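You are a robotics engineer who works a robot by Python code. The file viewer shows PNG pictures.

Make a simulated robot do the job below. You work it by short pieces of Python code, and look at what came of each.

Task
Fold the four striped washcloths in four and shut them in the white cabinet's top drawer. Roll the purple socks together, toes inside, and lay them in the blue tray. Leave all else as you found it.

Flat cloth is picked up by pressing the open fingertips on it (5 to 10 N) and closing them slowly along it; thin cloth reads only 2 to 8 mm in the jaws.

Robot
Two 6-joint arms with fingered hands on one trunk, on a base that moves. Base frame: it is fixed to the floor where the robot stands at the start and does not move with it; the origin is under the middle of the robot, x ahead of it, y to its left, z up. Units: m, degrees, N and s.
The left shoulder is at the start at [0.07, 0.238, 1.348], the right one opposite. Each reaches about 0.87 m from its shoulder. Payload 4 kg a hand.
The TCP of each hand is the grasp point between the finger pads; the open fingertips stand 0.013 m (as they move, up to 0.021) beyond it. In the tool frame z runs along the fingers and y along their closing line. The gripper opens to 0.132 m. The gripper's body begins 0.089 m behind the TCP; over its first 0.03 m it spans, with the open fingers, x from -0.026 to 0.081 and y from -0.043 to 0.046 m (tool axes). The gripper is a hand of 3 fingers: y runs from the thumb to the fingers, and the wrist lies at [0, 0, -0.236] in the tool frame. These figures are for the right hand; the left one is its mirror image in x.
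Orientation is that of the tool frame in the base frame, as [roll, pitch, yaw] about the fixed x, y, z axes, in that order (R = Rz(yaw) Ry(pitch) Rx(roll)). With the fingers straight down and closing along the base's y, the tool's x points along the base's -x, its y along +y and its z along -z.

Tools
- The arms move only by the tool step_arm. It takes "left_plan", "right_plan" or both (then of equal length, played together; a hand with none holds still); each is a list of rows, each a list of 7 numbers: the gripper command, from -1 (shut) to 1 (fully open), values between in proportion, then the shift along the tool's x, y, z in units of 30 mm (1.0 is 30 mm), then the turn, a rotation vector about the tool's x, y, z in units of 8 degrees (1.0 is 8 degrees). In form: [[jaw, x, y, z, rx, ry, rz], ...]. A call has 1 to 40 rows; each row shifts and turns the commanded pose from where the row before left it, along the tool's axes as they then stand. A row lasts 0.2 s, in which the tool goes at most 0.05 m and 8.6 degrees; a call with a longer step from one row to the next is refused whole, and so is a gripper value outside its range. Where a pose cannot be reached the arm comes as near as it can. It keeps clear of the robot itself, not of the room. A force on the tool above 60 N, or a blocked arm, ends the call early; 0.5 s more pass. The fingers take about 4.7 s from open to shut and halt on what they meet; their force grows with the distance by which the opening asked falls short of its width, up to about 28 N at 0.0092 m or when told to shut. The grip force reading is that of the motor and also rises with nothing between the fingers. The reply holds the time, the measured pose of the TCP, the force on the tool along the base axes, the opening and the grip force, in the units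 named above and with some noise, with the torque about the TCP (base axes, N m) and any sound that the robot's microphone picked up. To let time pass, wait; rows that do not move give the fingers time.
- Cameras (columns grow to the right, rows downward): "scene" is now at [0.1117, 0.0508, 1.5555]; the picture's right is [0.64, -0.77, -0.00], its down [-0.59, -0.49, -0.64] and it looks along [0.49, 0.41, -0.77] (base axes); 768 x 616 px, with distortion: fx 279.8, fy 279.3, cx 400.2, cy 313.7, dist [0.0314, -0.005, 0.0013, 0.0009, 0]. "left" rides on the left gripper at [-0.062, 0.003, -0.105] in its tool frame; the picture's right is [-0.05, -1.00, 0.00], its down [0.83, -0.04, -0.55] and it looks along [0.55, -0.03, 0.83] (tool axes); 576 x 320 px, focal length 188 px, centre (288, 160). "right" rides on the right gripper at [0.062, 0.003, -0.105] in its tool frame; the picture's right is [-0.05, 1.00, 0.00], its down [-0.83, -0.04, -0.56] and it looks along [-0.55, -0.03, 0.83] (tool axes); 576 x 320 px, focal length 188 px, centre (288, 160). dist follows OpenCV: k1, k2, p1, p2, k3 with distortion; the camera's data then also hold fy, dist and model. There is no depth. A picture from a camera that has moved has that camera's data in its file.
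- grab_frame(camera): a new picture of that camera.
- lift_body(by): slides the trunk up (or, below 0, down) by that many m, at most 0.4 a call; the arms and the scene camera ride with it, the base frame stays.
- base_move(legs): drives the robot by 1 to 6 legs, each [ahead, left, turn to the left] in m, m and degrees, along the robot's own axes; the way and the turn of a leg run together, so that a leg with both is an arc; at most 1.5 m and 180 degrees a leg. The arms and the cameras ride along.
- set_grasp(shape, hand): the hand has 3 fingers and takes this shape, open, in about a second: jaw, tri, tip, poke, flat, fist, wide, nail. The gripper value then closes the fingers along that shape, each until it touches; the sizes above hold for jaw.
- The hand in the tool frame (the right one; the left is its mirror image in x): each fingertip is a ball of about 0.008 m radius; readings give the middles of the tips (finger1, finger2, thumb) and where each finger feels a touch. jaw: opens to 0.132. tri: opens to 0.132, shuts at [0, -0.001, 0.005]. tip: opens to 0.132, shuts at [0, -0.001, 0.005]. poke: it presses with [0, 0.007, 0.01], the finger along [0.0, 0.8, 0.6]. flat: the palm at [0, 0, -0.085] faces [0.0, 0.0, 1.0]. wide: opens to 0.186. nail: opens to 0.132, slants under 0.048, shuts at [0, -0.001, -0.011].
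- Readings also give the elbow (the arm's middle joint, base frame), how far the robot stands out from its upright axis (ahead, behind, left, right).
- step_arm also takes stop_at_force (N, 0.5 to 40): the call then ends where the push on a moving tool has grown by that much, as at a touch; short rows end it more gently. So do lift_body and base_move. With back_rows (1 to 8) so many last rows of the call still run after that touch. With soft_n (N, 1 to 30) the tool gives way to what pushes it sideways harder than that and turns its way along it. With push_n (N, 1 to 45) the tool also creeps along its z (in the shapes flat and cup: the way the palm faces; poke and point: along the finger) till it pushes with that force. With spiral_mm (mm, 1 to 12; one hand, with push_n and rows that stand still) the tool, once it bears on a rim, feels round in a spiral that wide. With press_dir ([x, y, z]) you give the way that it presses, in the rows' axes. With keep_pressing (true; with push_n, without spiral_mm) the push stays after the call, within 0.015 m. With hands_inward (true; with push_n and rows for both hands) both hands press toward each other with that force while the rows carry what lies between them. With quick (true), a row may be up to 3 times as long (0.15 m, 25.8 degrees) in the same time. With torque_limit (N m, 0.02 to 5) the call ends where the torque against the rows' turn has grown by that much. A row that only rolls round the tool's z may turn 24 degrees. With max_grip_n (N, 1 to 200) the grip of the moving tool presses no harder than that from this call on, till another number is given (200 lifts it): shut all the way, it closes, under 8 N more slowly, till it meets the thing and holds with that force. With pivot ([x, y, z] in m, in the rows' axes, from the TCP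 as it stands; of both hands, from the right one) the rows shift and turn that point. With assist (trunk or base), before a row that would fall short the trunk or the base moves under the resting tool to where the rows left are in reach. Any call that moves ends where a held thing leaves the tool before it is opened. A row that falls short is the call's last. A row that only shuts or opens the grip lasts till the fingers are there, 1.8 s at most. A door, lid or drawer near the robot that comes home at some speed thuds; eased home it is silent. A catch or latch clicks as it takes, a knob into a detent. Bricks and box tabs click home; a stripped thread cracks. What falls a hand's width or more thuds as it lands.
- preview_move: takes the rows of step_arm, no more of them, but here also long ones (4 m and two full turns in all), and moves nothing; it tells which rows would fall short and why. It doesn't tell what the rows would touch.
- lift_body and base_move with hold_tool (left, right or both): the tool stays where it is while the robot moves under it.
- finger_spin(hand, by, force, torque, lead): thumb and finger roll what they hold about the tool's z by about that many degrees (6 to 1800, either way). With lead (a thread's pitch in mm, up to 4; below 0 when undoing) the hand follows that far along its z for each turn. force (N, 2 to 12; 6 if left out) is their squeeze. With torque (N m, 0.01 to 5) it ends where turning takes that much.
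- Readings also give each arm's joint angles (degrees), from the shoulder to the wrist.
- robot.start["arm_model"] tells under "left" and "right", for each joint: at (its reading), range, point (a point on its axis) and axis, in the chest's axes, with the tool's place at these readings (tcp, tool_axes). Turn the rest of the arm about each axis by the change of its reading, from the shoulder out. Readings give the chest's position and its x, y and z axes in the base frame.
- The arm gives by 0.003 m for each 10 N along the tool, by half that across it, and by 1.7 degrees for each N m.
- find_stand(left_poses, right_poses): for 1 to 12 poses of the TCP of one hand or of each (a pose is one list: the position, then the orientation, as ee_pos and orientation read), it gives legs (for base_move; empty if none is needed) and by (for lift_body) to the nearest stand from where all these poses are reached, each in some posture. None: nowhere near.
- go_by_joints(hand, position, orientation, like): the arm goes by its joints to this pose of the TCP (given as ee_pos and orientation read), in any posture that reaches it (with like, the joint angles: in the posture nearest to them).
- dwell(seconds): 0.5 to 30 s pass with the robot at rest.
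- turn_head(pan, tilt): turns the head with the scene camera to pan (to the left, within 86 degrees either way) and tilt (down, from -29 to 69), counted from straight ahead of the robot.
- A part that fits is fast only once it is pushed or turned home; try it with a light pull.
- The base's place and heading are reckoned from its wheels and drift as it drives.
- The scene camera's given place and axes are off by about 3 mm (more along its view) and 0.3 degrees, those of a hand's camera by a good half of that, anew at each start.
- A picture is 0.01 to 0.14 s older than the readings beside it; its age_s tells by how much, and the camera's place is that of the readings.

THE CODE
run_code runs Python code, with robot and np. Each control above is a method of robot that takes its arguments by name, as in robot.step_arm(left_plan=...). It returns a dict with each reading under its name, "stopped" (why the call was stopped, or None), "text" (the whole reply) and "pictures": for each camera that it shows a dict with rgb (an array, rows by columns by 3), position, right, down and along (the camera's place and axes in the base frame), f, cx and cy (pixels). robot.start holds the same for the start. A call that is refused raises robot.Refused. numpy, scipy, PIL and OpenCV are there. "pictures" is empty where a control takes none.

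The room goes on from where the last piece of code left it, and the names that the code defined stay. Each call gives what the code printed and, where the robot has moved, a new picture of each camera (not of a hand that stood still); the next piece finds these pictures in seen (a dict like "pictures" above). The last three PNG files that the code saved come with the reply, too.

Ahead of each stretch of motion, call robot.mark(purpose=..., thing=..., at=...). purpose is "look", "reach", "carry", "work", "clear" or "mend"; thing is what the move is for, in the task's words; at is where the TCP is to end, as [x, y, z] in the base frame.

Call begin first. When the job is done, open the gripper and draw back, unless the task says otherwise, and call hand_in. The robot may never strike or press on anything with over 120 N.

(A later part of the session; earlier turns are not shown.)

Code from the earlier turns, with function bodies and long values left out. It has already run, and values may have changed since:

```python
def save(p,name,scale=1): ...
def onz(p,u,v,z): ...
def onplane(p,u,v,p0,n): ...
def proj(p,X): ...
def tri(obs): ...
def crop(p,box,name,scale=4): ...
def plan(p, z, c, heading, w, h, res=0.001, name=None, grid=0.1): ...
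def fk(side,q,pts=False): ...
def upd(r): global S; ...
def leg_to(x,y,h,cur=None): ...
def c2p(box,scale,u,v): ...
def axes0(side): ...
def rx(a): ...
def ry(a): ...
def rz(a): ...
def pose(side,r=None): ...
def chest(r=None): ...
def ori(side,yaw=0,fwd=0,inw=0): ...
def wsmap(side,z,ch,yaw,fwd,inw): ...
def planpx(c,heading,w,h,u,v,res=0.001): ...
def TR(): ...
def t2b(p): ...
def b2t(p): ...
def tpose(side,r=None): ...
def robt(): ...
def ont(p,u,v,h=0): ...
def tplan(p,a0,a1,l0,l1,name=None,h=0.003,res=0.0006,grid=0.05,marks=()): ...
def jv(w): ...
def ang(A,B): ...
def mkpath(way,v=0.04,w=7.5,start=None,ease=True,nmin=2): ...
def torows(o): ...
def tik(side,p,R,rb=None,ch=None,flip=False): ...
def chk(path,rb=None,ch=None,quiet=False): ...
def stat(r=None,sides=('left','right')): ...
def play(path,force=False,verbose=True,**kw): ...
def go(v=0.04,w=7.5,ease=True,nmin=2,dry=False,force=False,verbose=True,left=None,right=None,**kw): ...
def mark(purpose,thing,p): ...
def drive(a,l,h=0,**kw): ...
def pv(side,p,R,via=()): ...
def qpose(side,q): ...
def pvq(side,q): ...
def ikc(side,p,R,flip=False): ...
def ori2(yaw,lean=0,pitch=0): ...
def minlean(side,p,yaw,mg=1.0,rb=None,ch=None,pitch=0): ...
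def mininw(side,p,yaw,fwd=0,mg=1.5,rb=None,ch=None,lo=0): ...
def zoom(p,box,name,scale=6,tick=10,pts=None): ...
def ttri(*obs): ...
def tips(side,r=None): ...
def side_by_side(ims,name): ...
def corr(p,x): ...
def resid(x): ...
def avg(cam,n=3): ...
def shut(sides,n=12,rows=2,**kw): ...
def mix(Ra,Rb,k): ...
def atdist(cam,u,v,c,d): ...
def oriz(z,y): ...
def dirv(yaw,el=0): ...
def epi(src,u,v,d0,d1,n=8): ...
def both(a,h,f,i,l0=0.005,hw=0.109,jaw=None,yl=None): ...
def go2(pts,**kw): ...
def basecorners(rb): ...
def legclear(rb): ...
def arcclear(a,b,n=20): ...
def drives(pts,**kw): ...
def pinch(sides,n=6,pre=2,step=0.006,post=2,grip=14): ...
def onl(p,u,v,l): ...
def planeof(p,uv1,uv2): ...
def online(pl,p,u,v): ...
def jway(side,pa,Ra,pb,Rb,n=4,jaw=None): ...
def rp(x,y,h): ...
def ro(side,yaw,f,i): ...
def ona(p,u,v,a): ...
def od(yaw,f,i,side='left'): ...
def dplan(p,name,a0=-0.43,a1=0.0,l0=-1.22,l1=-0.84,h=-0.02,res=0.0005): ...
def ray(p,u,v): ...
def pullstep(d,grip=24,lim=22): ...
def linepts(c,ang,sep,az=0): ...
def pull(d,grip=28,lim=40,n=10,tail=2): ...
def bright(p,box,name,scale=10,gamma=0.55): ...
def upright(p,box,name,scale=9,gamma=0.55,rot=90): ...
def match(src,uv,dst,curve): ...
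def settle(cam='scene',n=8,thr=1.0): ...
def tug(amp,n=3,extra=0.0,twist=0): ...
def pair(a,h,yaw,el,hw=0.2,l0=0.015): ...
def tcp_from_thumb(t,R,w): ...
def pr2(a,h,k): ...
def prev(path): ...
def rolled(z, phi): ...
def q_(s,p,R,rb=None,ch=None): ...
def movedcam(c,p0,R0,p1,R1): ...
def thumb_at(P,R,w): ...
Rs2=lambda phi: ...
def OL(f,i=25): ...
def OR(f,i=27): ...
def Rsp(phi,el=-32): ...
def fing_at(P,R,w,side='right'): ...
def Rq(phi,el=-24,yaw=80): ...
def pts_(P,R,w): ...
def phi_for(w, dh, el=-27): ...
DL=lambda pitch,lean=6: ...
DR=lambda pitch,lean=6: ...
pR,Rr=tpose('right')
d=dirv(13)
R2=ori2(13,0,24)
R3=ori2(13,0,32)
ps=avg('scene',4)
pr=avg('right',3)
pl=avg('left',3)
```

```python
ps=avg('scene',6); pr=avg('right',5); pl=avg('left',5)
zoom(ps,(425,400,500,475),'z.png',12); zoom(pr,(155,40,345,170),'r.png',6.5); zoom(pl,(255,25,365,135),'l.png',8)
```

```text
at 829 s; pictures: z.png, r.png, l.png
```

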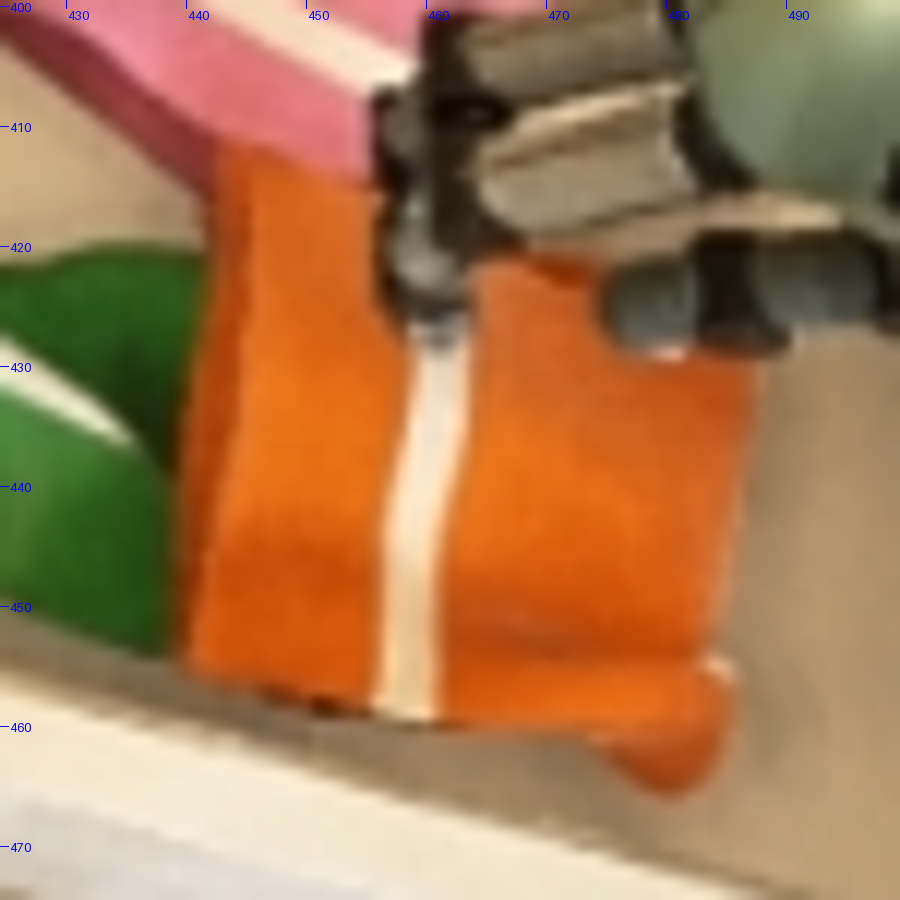

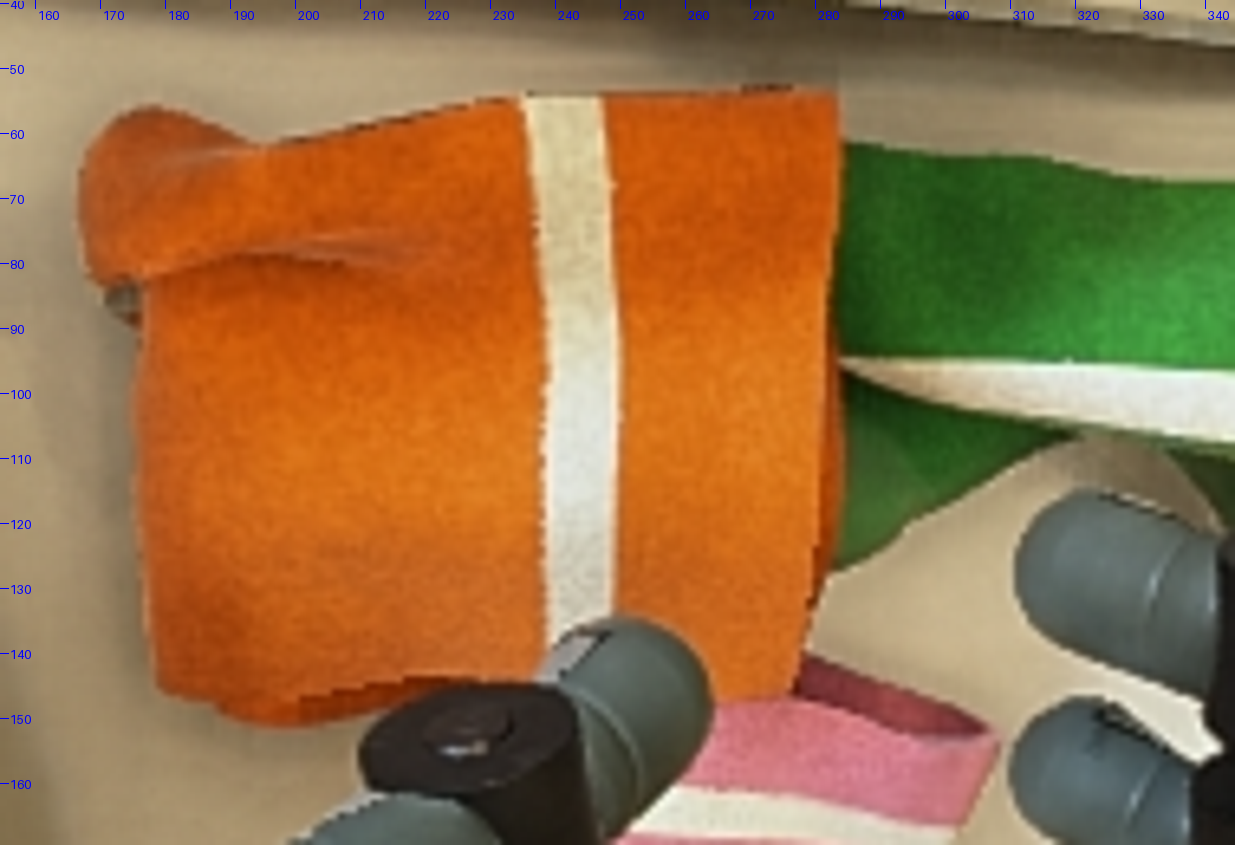

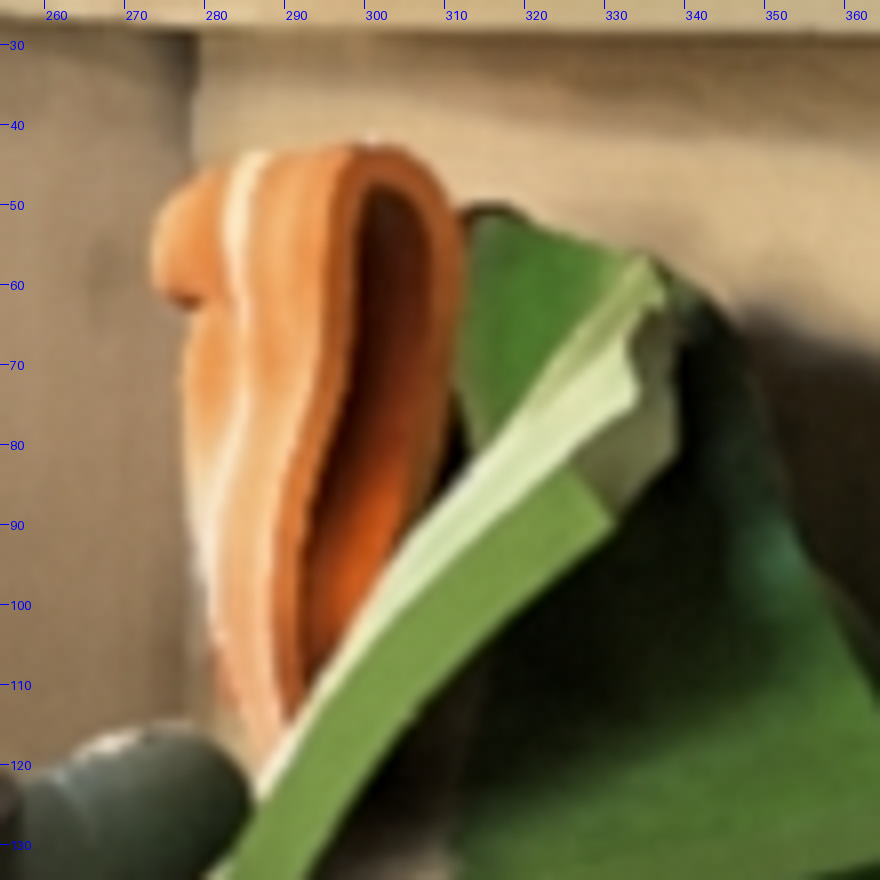

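```python
for n,a in dict(endnear=((ps,440,455),(pr,283,54),(pl,300,43)), s3near=((ps,458,459.3),(pr,241,54.3),(pl,286.5,43.5)), s3mid=((ps,460,435),(pr,244.5,108)), endmid=((ps,444,435),(pr,280.5,105)), farcorner=((ps,445.5,412),(pr,277,146.5)),
  ear=((ps,481,465.5),(pr,177,56.5)), foldmid=((ps,486,440),(pr,175.5,112))).items():
    X,e=ttri(*a); print(n,np.round(X,3),np.round(e,1))
```

```text
endnear [-0.222 -0.883  0.034] [0.3 0.4 0.5]
s3near [-0.268 -0.886  0.029] [0.3 0.1 0.8]
s3mid [-0.267 -0.944  0.034] [0.9 1.9]
endmid [-0.225 -0.936  0.04 ] [1. 2.]
farcorner [-0.221 -1.001  0.03 ] [0.1 0.2]
ear [-0.33  -0.893  0.01 ] [0. 0.]
foldmid [-0.338 -0.947  0.034] [2.  5.1]
at 829 s; pictures: none, as the robot has not moved
```

```python
rb=(-0.43,-0.57,-92)
print(arcclear(tuple(robt()),rb))
for P,pt in (([-0.108,-0.938,0.099],65),([-0.085,-0.94,0.03],22),([-0.18,-0.94,0.11],5),([-0.26,-0.94,0.075],5),([-0.31,-0.94,0.07],20)): print(q_('left',P,DL(pt,0),rb))
mark('work','green washcloth',[-0.085,-0.94,0.03])
drive(*rb,hold_tool='left')
print(tpose('left')[0],tpose('right')[0])
```

```text
0.056
[   0   37    0   57  101  -95 -121] m20
[-10  34   0  86  57 -78 -95] m37
[  -9   12    0  114   18 -104  -82] m11
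[ -9  -8   0 108  -2 -99 -90] m2
[ -9  -5   0 105  15 -95 -87] m4
robot at [ -0.436  -0.566 -92.2  ] None
[-0.109 -0.937  0.098] [-0.613 -0.948  0.16 ]
at 834 s; pictures: scene, right
```

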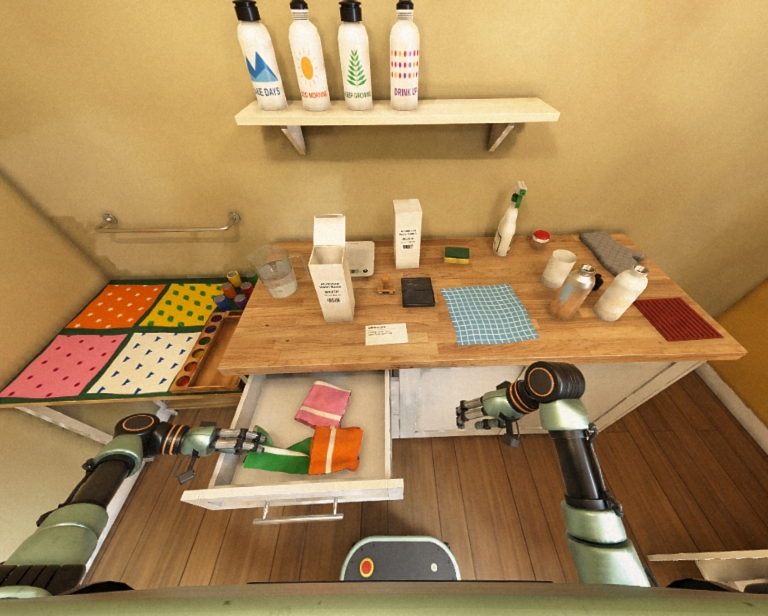

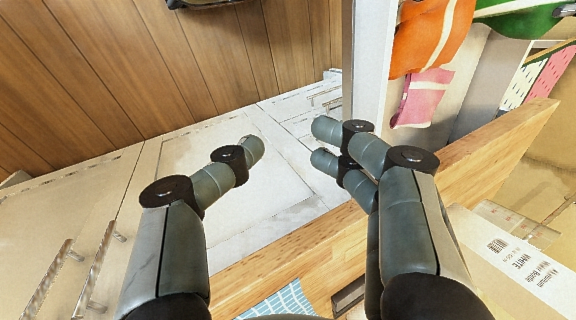

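```python
go(left=[([-0.108,-0.94,0.08],DL(32,0),0),([-0.104,-0.94,0.05],DL(14,0),0),([-0.102,-0.938,0.028],DL(8,0),0)],v=0.012,w=6,max_grip_n=14,stop_at_force=6)
ps=avg('scene',4); zoom(ps,(200,370,400,510),'z.png',6)
pl=avg('left',3); save(pl,'l.png',2)
```

```text
left rows 13 min margin 20.7 at row 1 [  -0.   38.    0.   58.  101.  -94. -120.] end q [-10.  27.   0.  95.  34. -84. -86.] max joint step 9 min elbow h 0.32
left err mm [-0.6  0.5 -0.9] deg 0.4
left p [-0.103 -0.937  0.027] F [ 0.6 -0.2  0.3] w 0.0034 grip 13.9 tip h [0.017 0.017 0.016]
t 838.8 chest 1.385 stopped None ["left joints allow a turn about the tool's z of: [80.0, -250.0]"]
at 839 s; pictures: scene, left, z.png, l.png
```

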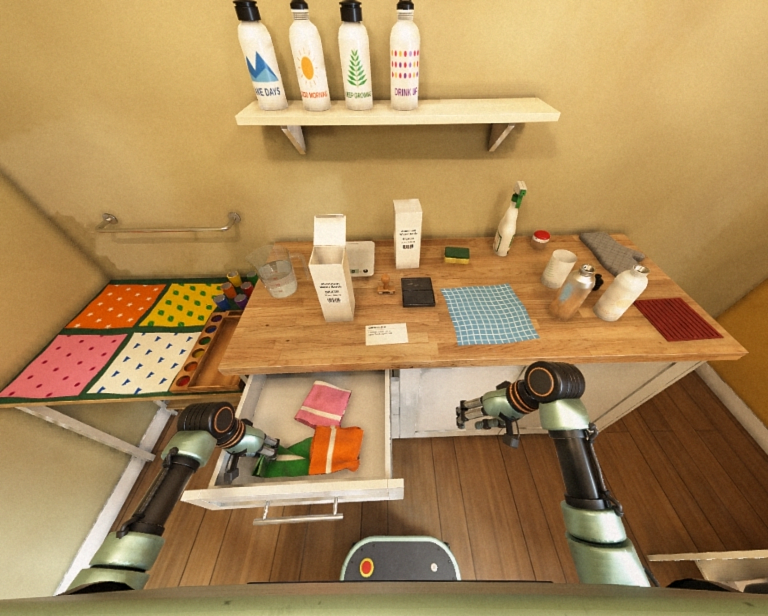

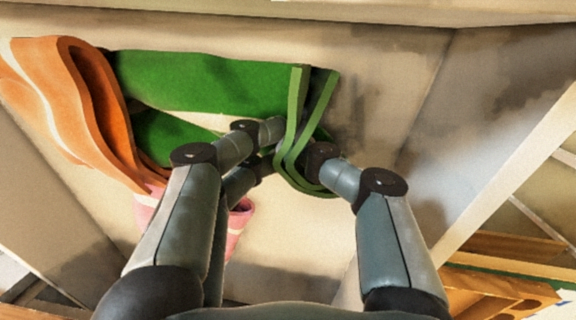

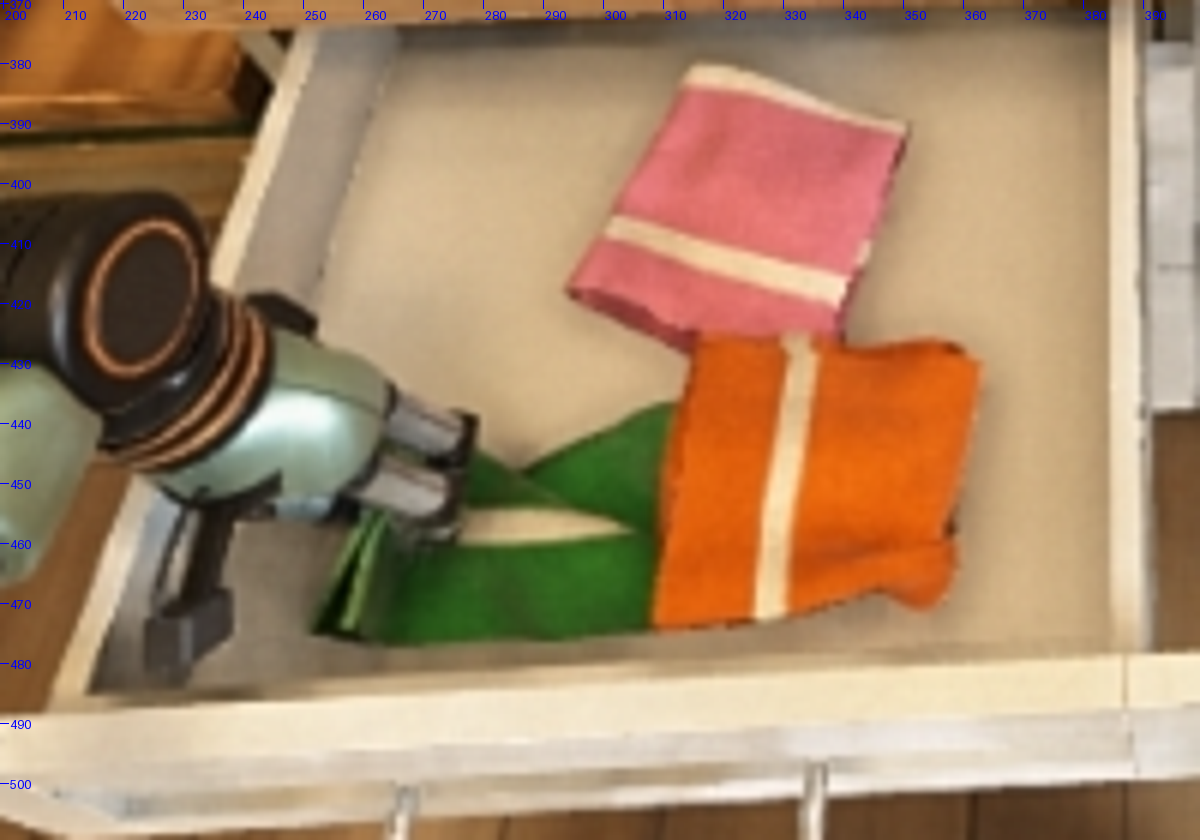

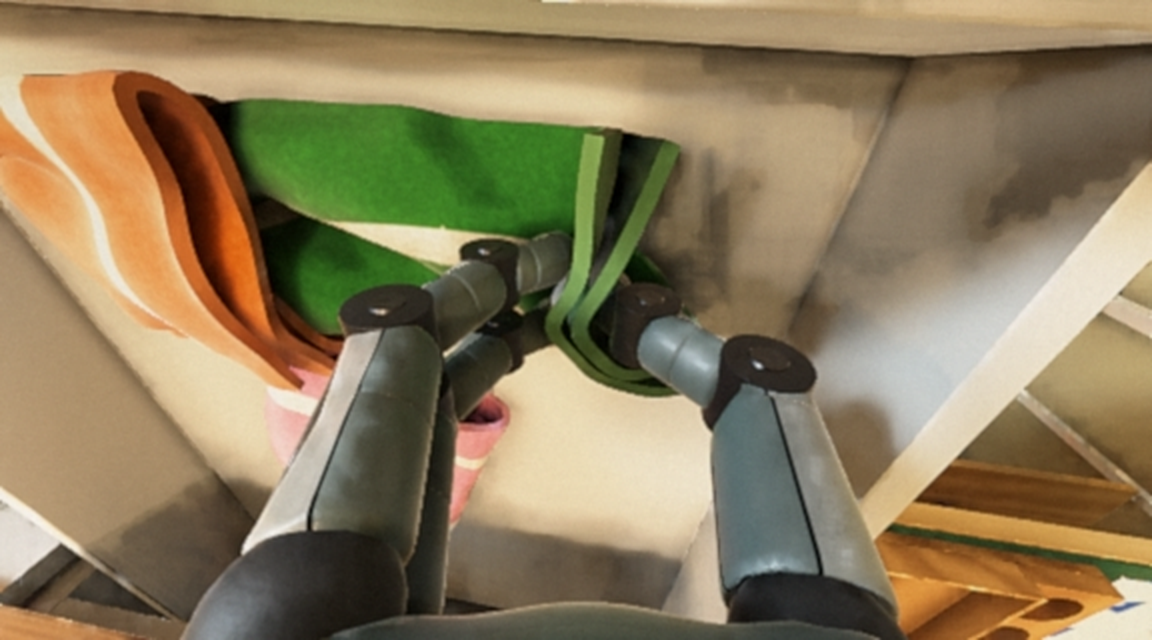

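```python
mark('mend','green washcloth',[-0.125,-0.965,0.085])
go(left=[([-0.11,-0.945,0.06],DL(8,12),0),([-0.128,-0.968,0.088],DL(8,30),0)],v=0.012,w=6,max_grip_n=14)
ps=avg('scene',4); zoom(ps,(200,370,400,510),'z.png',6)
pl=avg('left',3); save(pl,'l.png',2); pr=avg('right',3); zoom(pr,(380,0,576,140),'r.png',5)
```

```text
left rows 9 min margin 29.5 at row 9 [-28.  32.   0. 114.  29. -52. -78.] end q [-28.  32.   0. 114.  29. -52. -78.] max joint step 5 min elbow h 0.32
left err mm [-0.4 -0.5  0.8] deg 0.4
left p [-0.128 -0.969  0.089] F [-0.1  0.3  0.7] w 0.0034 grip 14.4 tip h [0.073 0.085 0.078]
t 841.0 chest 1.385 stopped None ["left joints allow a turn about the tool's z of: [90.0, -250.0]"]
at 841 s; pictures: scene, left, z.png, l.png, r.png
```

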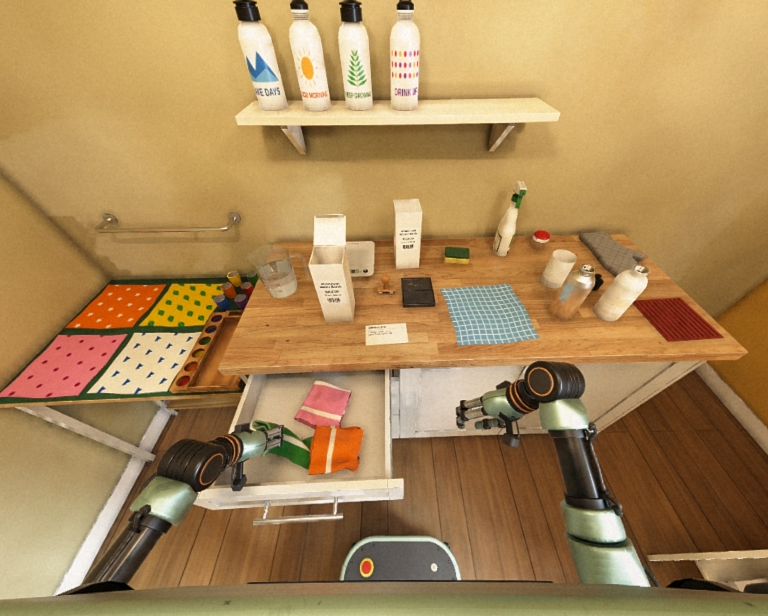

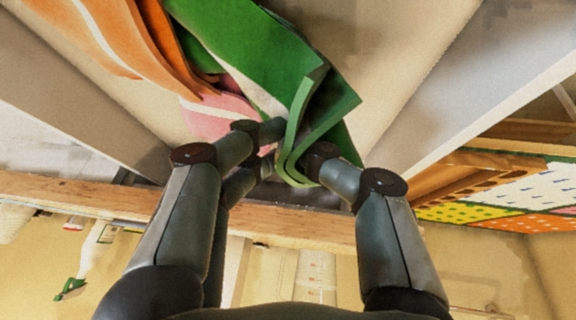

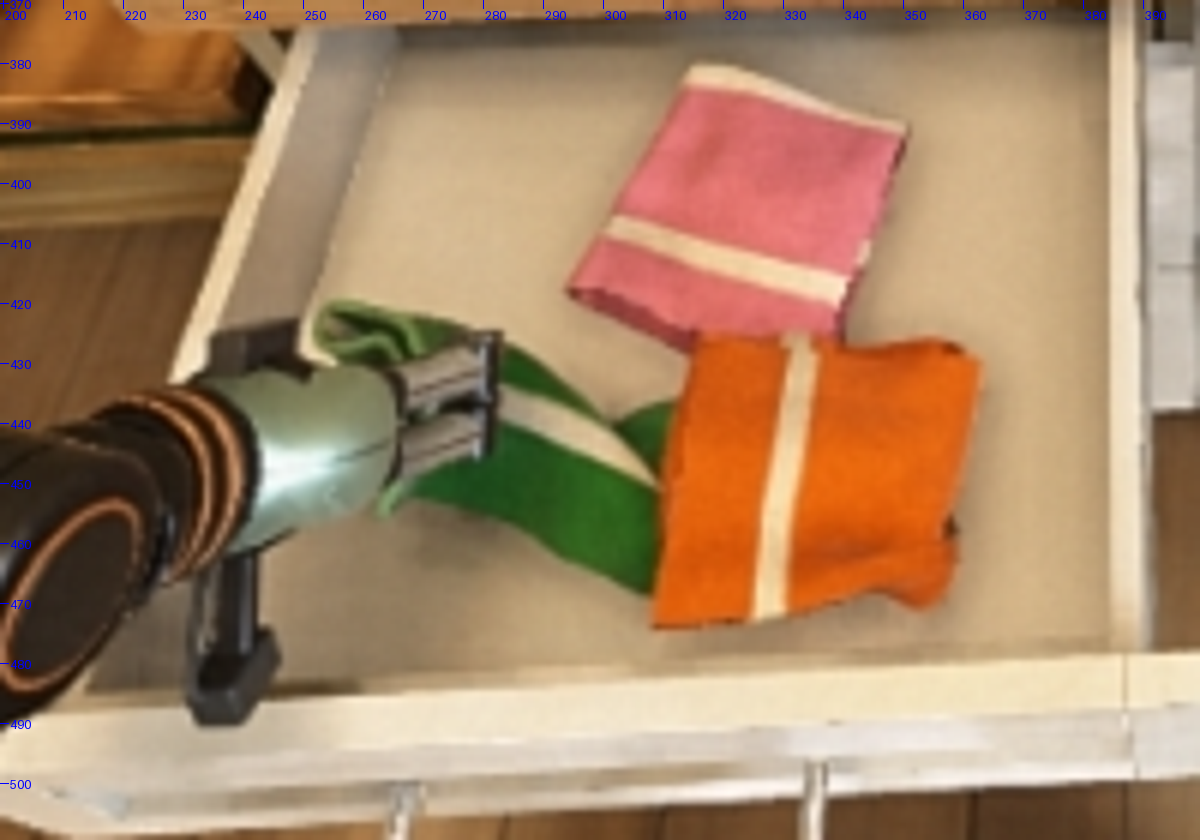

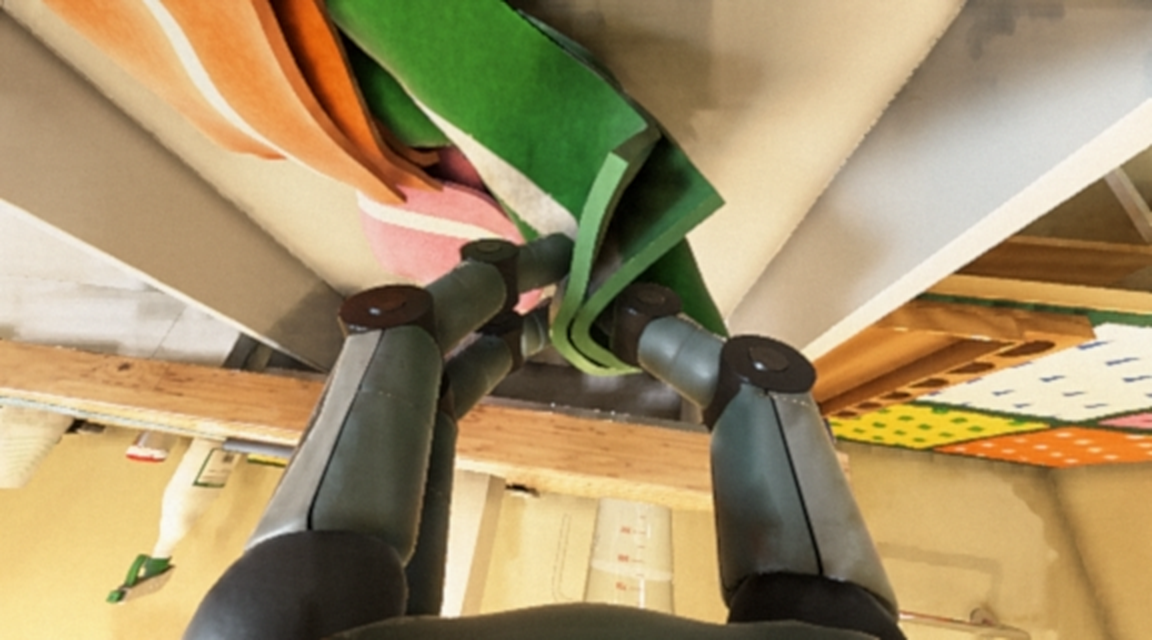

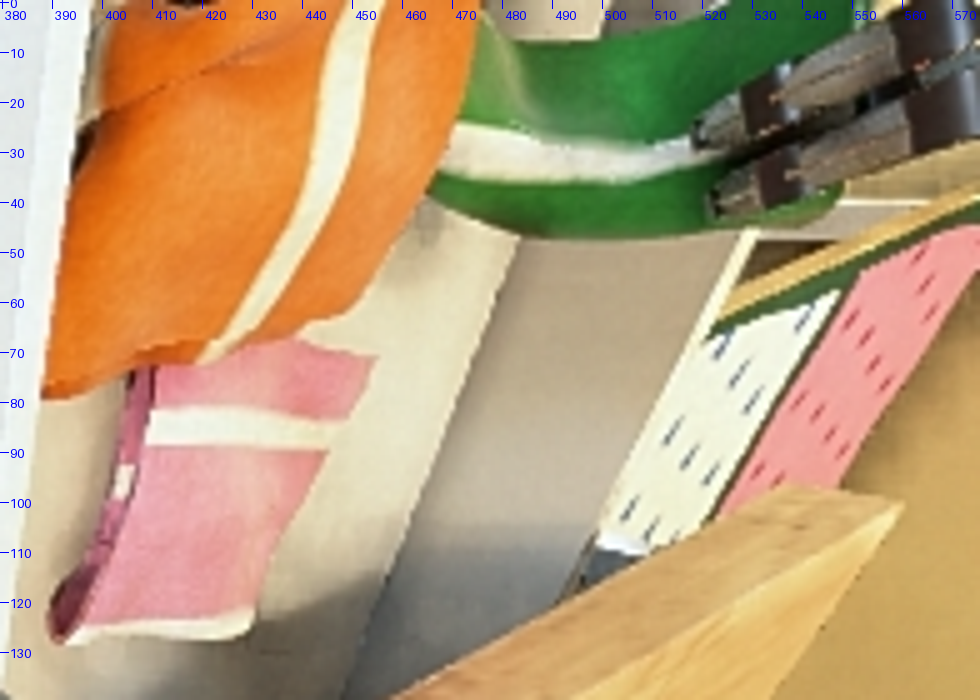

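```python
mark('work','green washcloth',[-0.18,-0.93,0.125])
go(left=[([-0.145,-0.945,0.112],DL(6,15),0),([-0.18,-0.928,0.127],DL(0,3),0)],v=0.012,w=6,max_grip_n=14)
ps=avg('scene',4); zoom(ps,(200,370,400,510),'z.png',6)
pl=avg('left',3); save(pl,'l.png',2); pr=avg('right',3); zoom(pr,(380,0,576,140),'r.png',5)
```

```text
left rows 9 min margin 10.0 at row 9 [ -12.   10.    0.  121.   10. -105.  -83.] end q [ -12.   10.    0.  121.   10. -105.  -83.] max joint step 8 min elbow h 0.29
left err mm [-0.4  0.7  0.1] deg 0.3
left p [-0.18  -0.927  0.127] F [0.4 0.4 0. ] w 0.0034 grip 14.1 tip h [0.115 0.116 0.117]
t 843.4 chest 1.385 stopped None ["left joints allow a turn about the tool's z of: [90.0, -250.0]"]
at 844 s; pictures: scene, left, z.png, l.png, r.png
```

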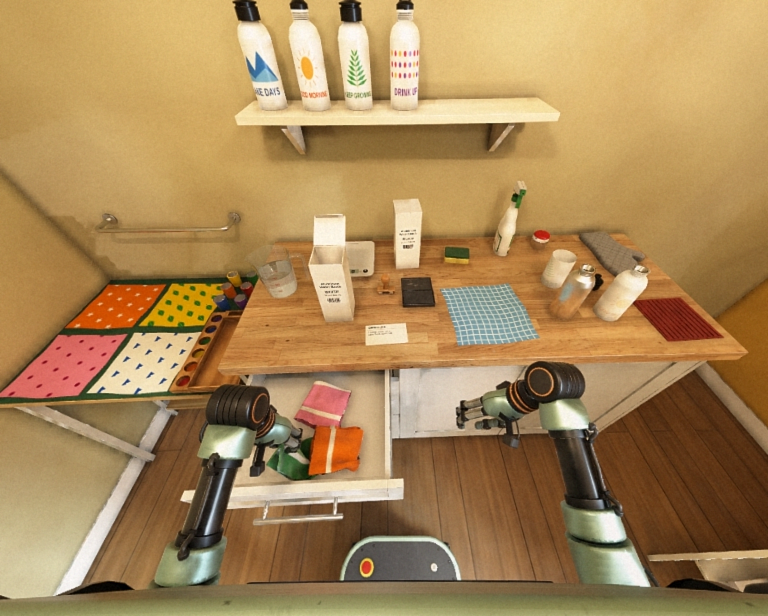

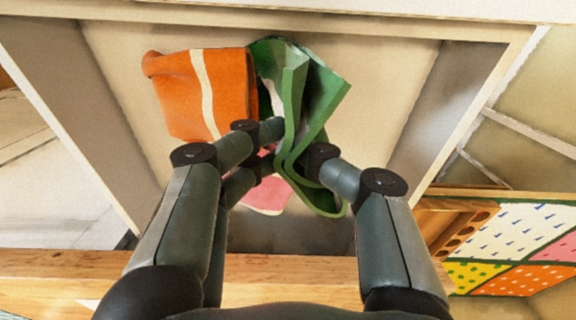

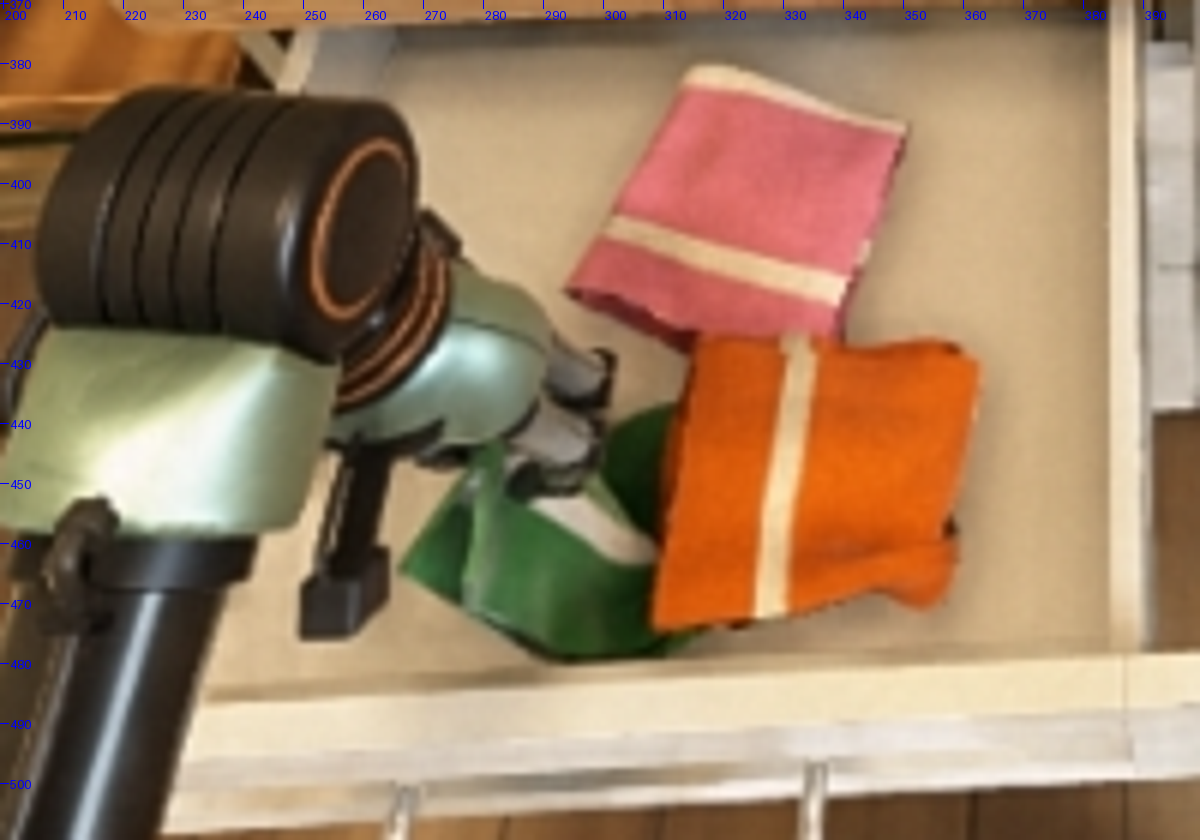

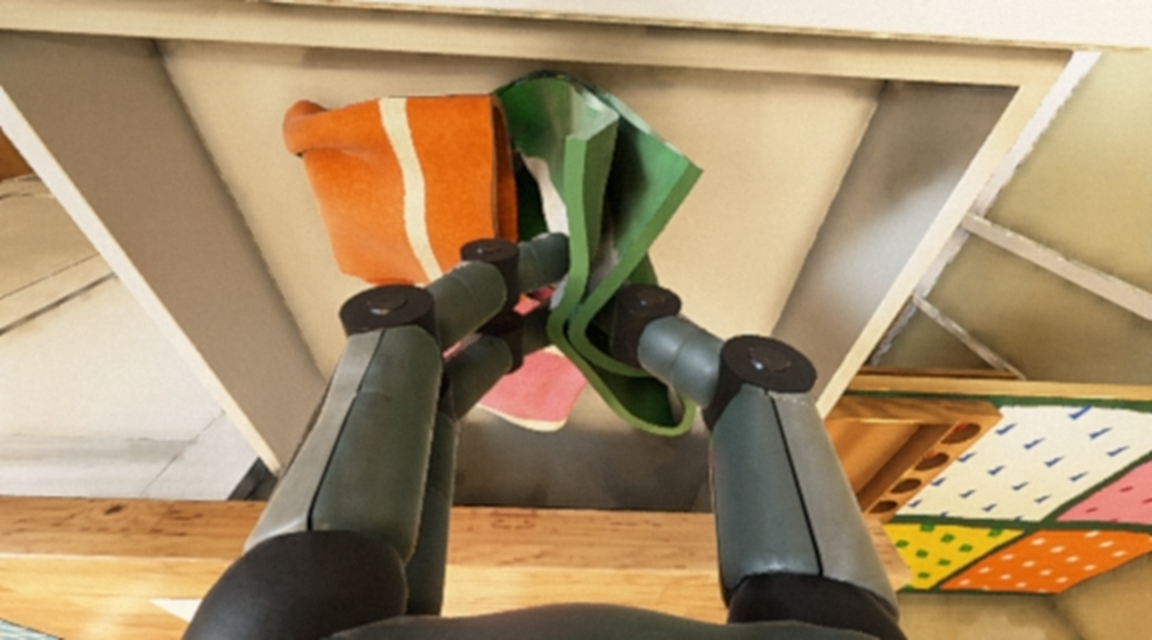

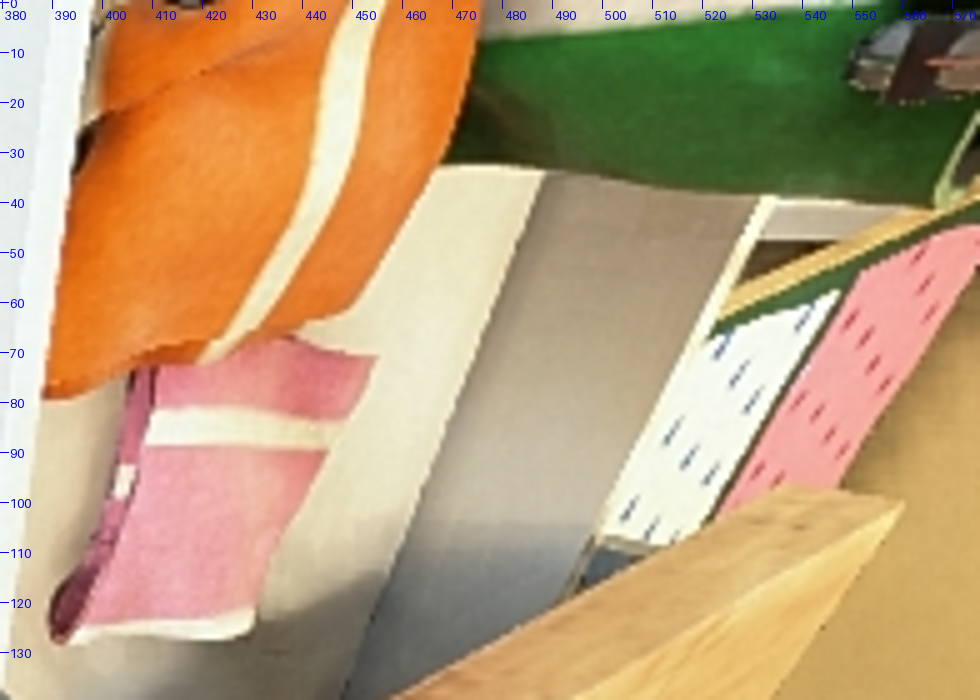

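```python
mark('work','green washcloth',[-0.262,-0.95,0.072])
go(left=[([-0.215,-0.938,0.118],ori2(175,0,0),0),([-0.245,-0.946,0.098],ori2(172,0,4),0),([-0.26,-0.95,0.076],ori2(172,0,8),0)],v=0.01,w=6,max_grip_n=14)
ps=avg('scene',4); zoom(ps,(200,370,400,510),'z.png',6)
pl=avg('left',3); save(pl,'l.png',2); pr=avg('right',3); zoom(pr,(380,0,576,140),'r.png',5)
```

```text
left rows 13 min margin 5.7 at row 9 [  -7.   -4.    0.  111.    0. -104.  -96.] end q [  -6.   -3.    0.  106.    5. -100.  -95.] max joint step 3 min elbow h 0.29
left err mm [-0.2 -0.9 -0.3] deg 0.5
left p [-0.26  -0.951  0.076] F [0.7 0.  0.1] w 0.0034 grip 14.6 tip h [0.064 0.065 0.064]
t 846.9 chest 1.385 stopped None ["left joints allow a turn about the tool's z of: [70.0, -260.0]"]
at 847 s; pictures: scene, left, z.png, l.png, r.png
```

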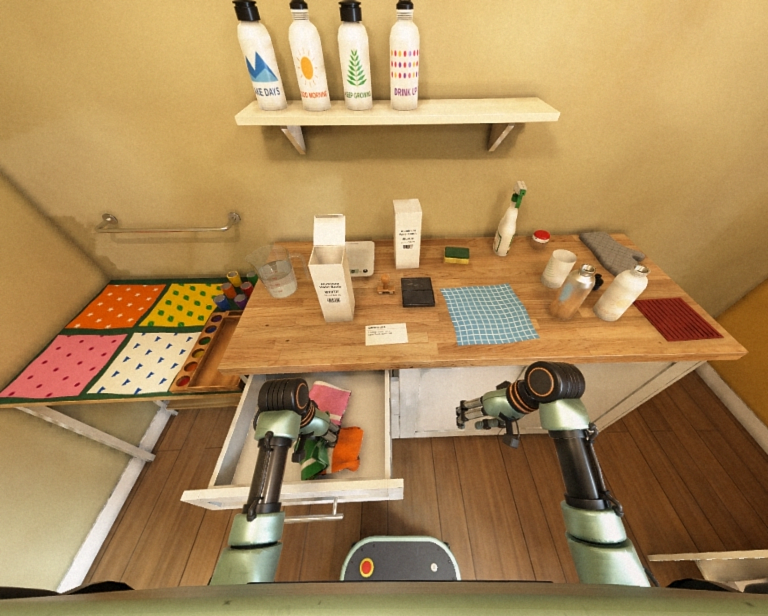

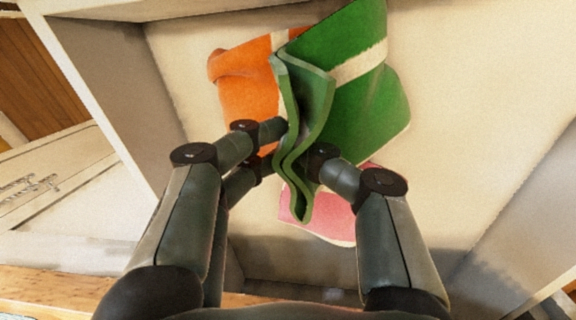

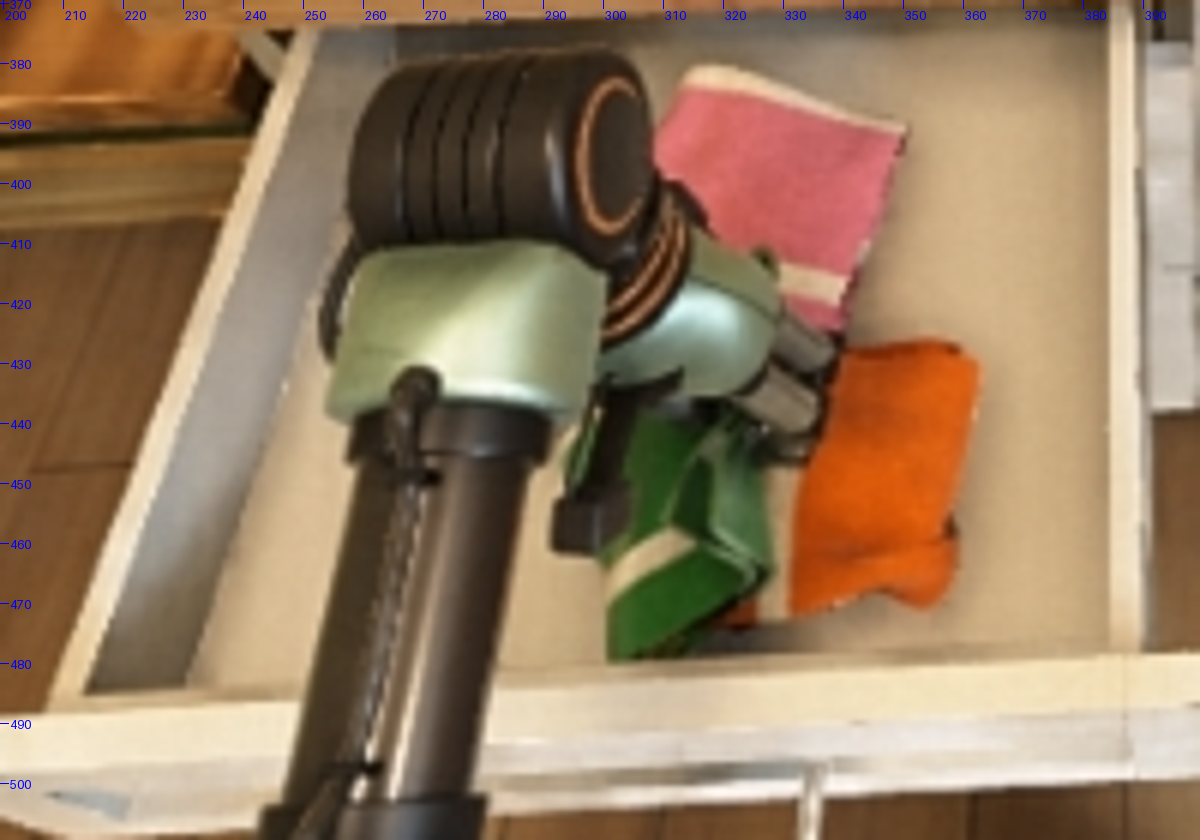

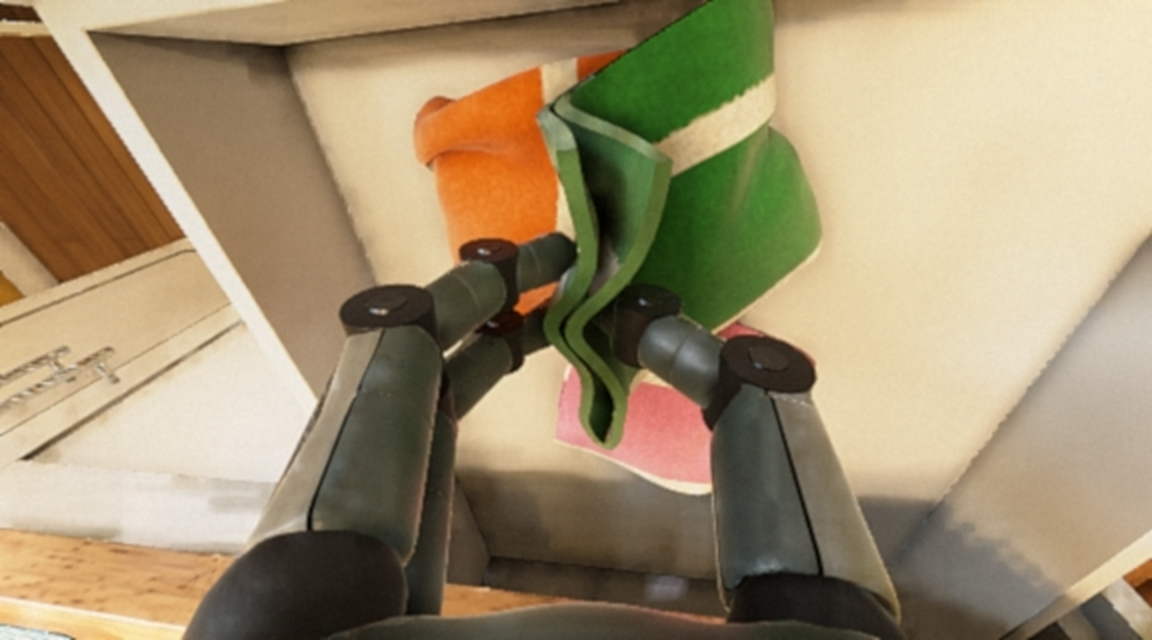

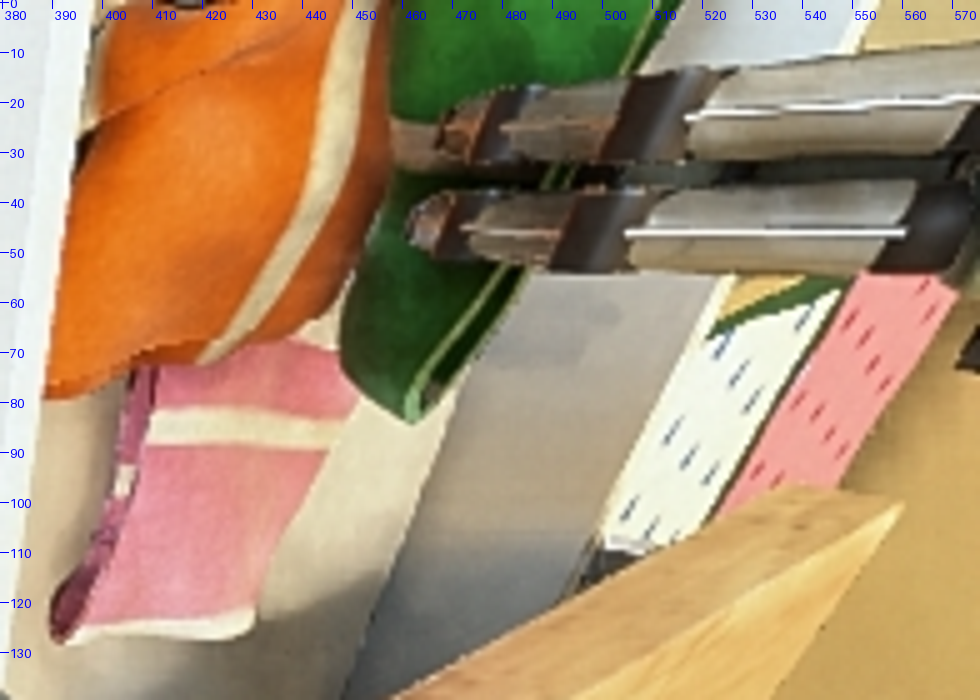

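```python
pL,Rl=tpose('left'); d=dirv(180)
mark('clear','green washcloth',[-0.28,-0.95,0.15])
go(left=[(pL+[-0.002,0,-0.011],Rl,0.0),(pL+[-0.01,0,-0.013],Rl,0.02)],v=0.004,verbose=False)
go(left=[(pL+[-0.04,0,-0.014],ori2(175,0,18),0.022),(pL+[-0.065,0,-0.008],ori2(178,0,26),0.022),(pL+[-0.066,0,0.03],ori2(178,0,26),0.025),([-0.28,-0.95,0.15],ori2(180,0,15),0.04)],v=0.014)
ps=avg('scene',4); zoom(ps,(230,370,400,510),'z.png',7)
pl=avg('left',3); save(pl,'l.png',2); pr=avg('right',3); zoom(pr,(380,0,576,140),'r.png',5)
```

```text
left rows 14 min margin 4.0 at row 14 [  -5.   -2.    0.  117.   14. -111.  -83.] end q [  -5.   -2.    0.  117.   14. -111.  -83.] max joint step 5 min elbow h 0.29
left err mm [ 0.9 -0.   0.3] deg 0.5
left p [-0.279 -0.95   0.15 ] F [ 1.1 -1.1  0.2] w 0.0381 grip 0.0 tip h [0.143 0.144 0.131]
t 852.1 chest 1.385 stopped None ["left joints allow a turn about the tool's z of: [90.0, -250.0]"]
at 852 s; pictures: scene, left, z.png, l.png, r.png
```

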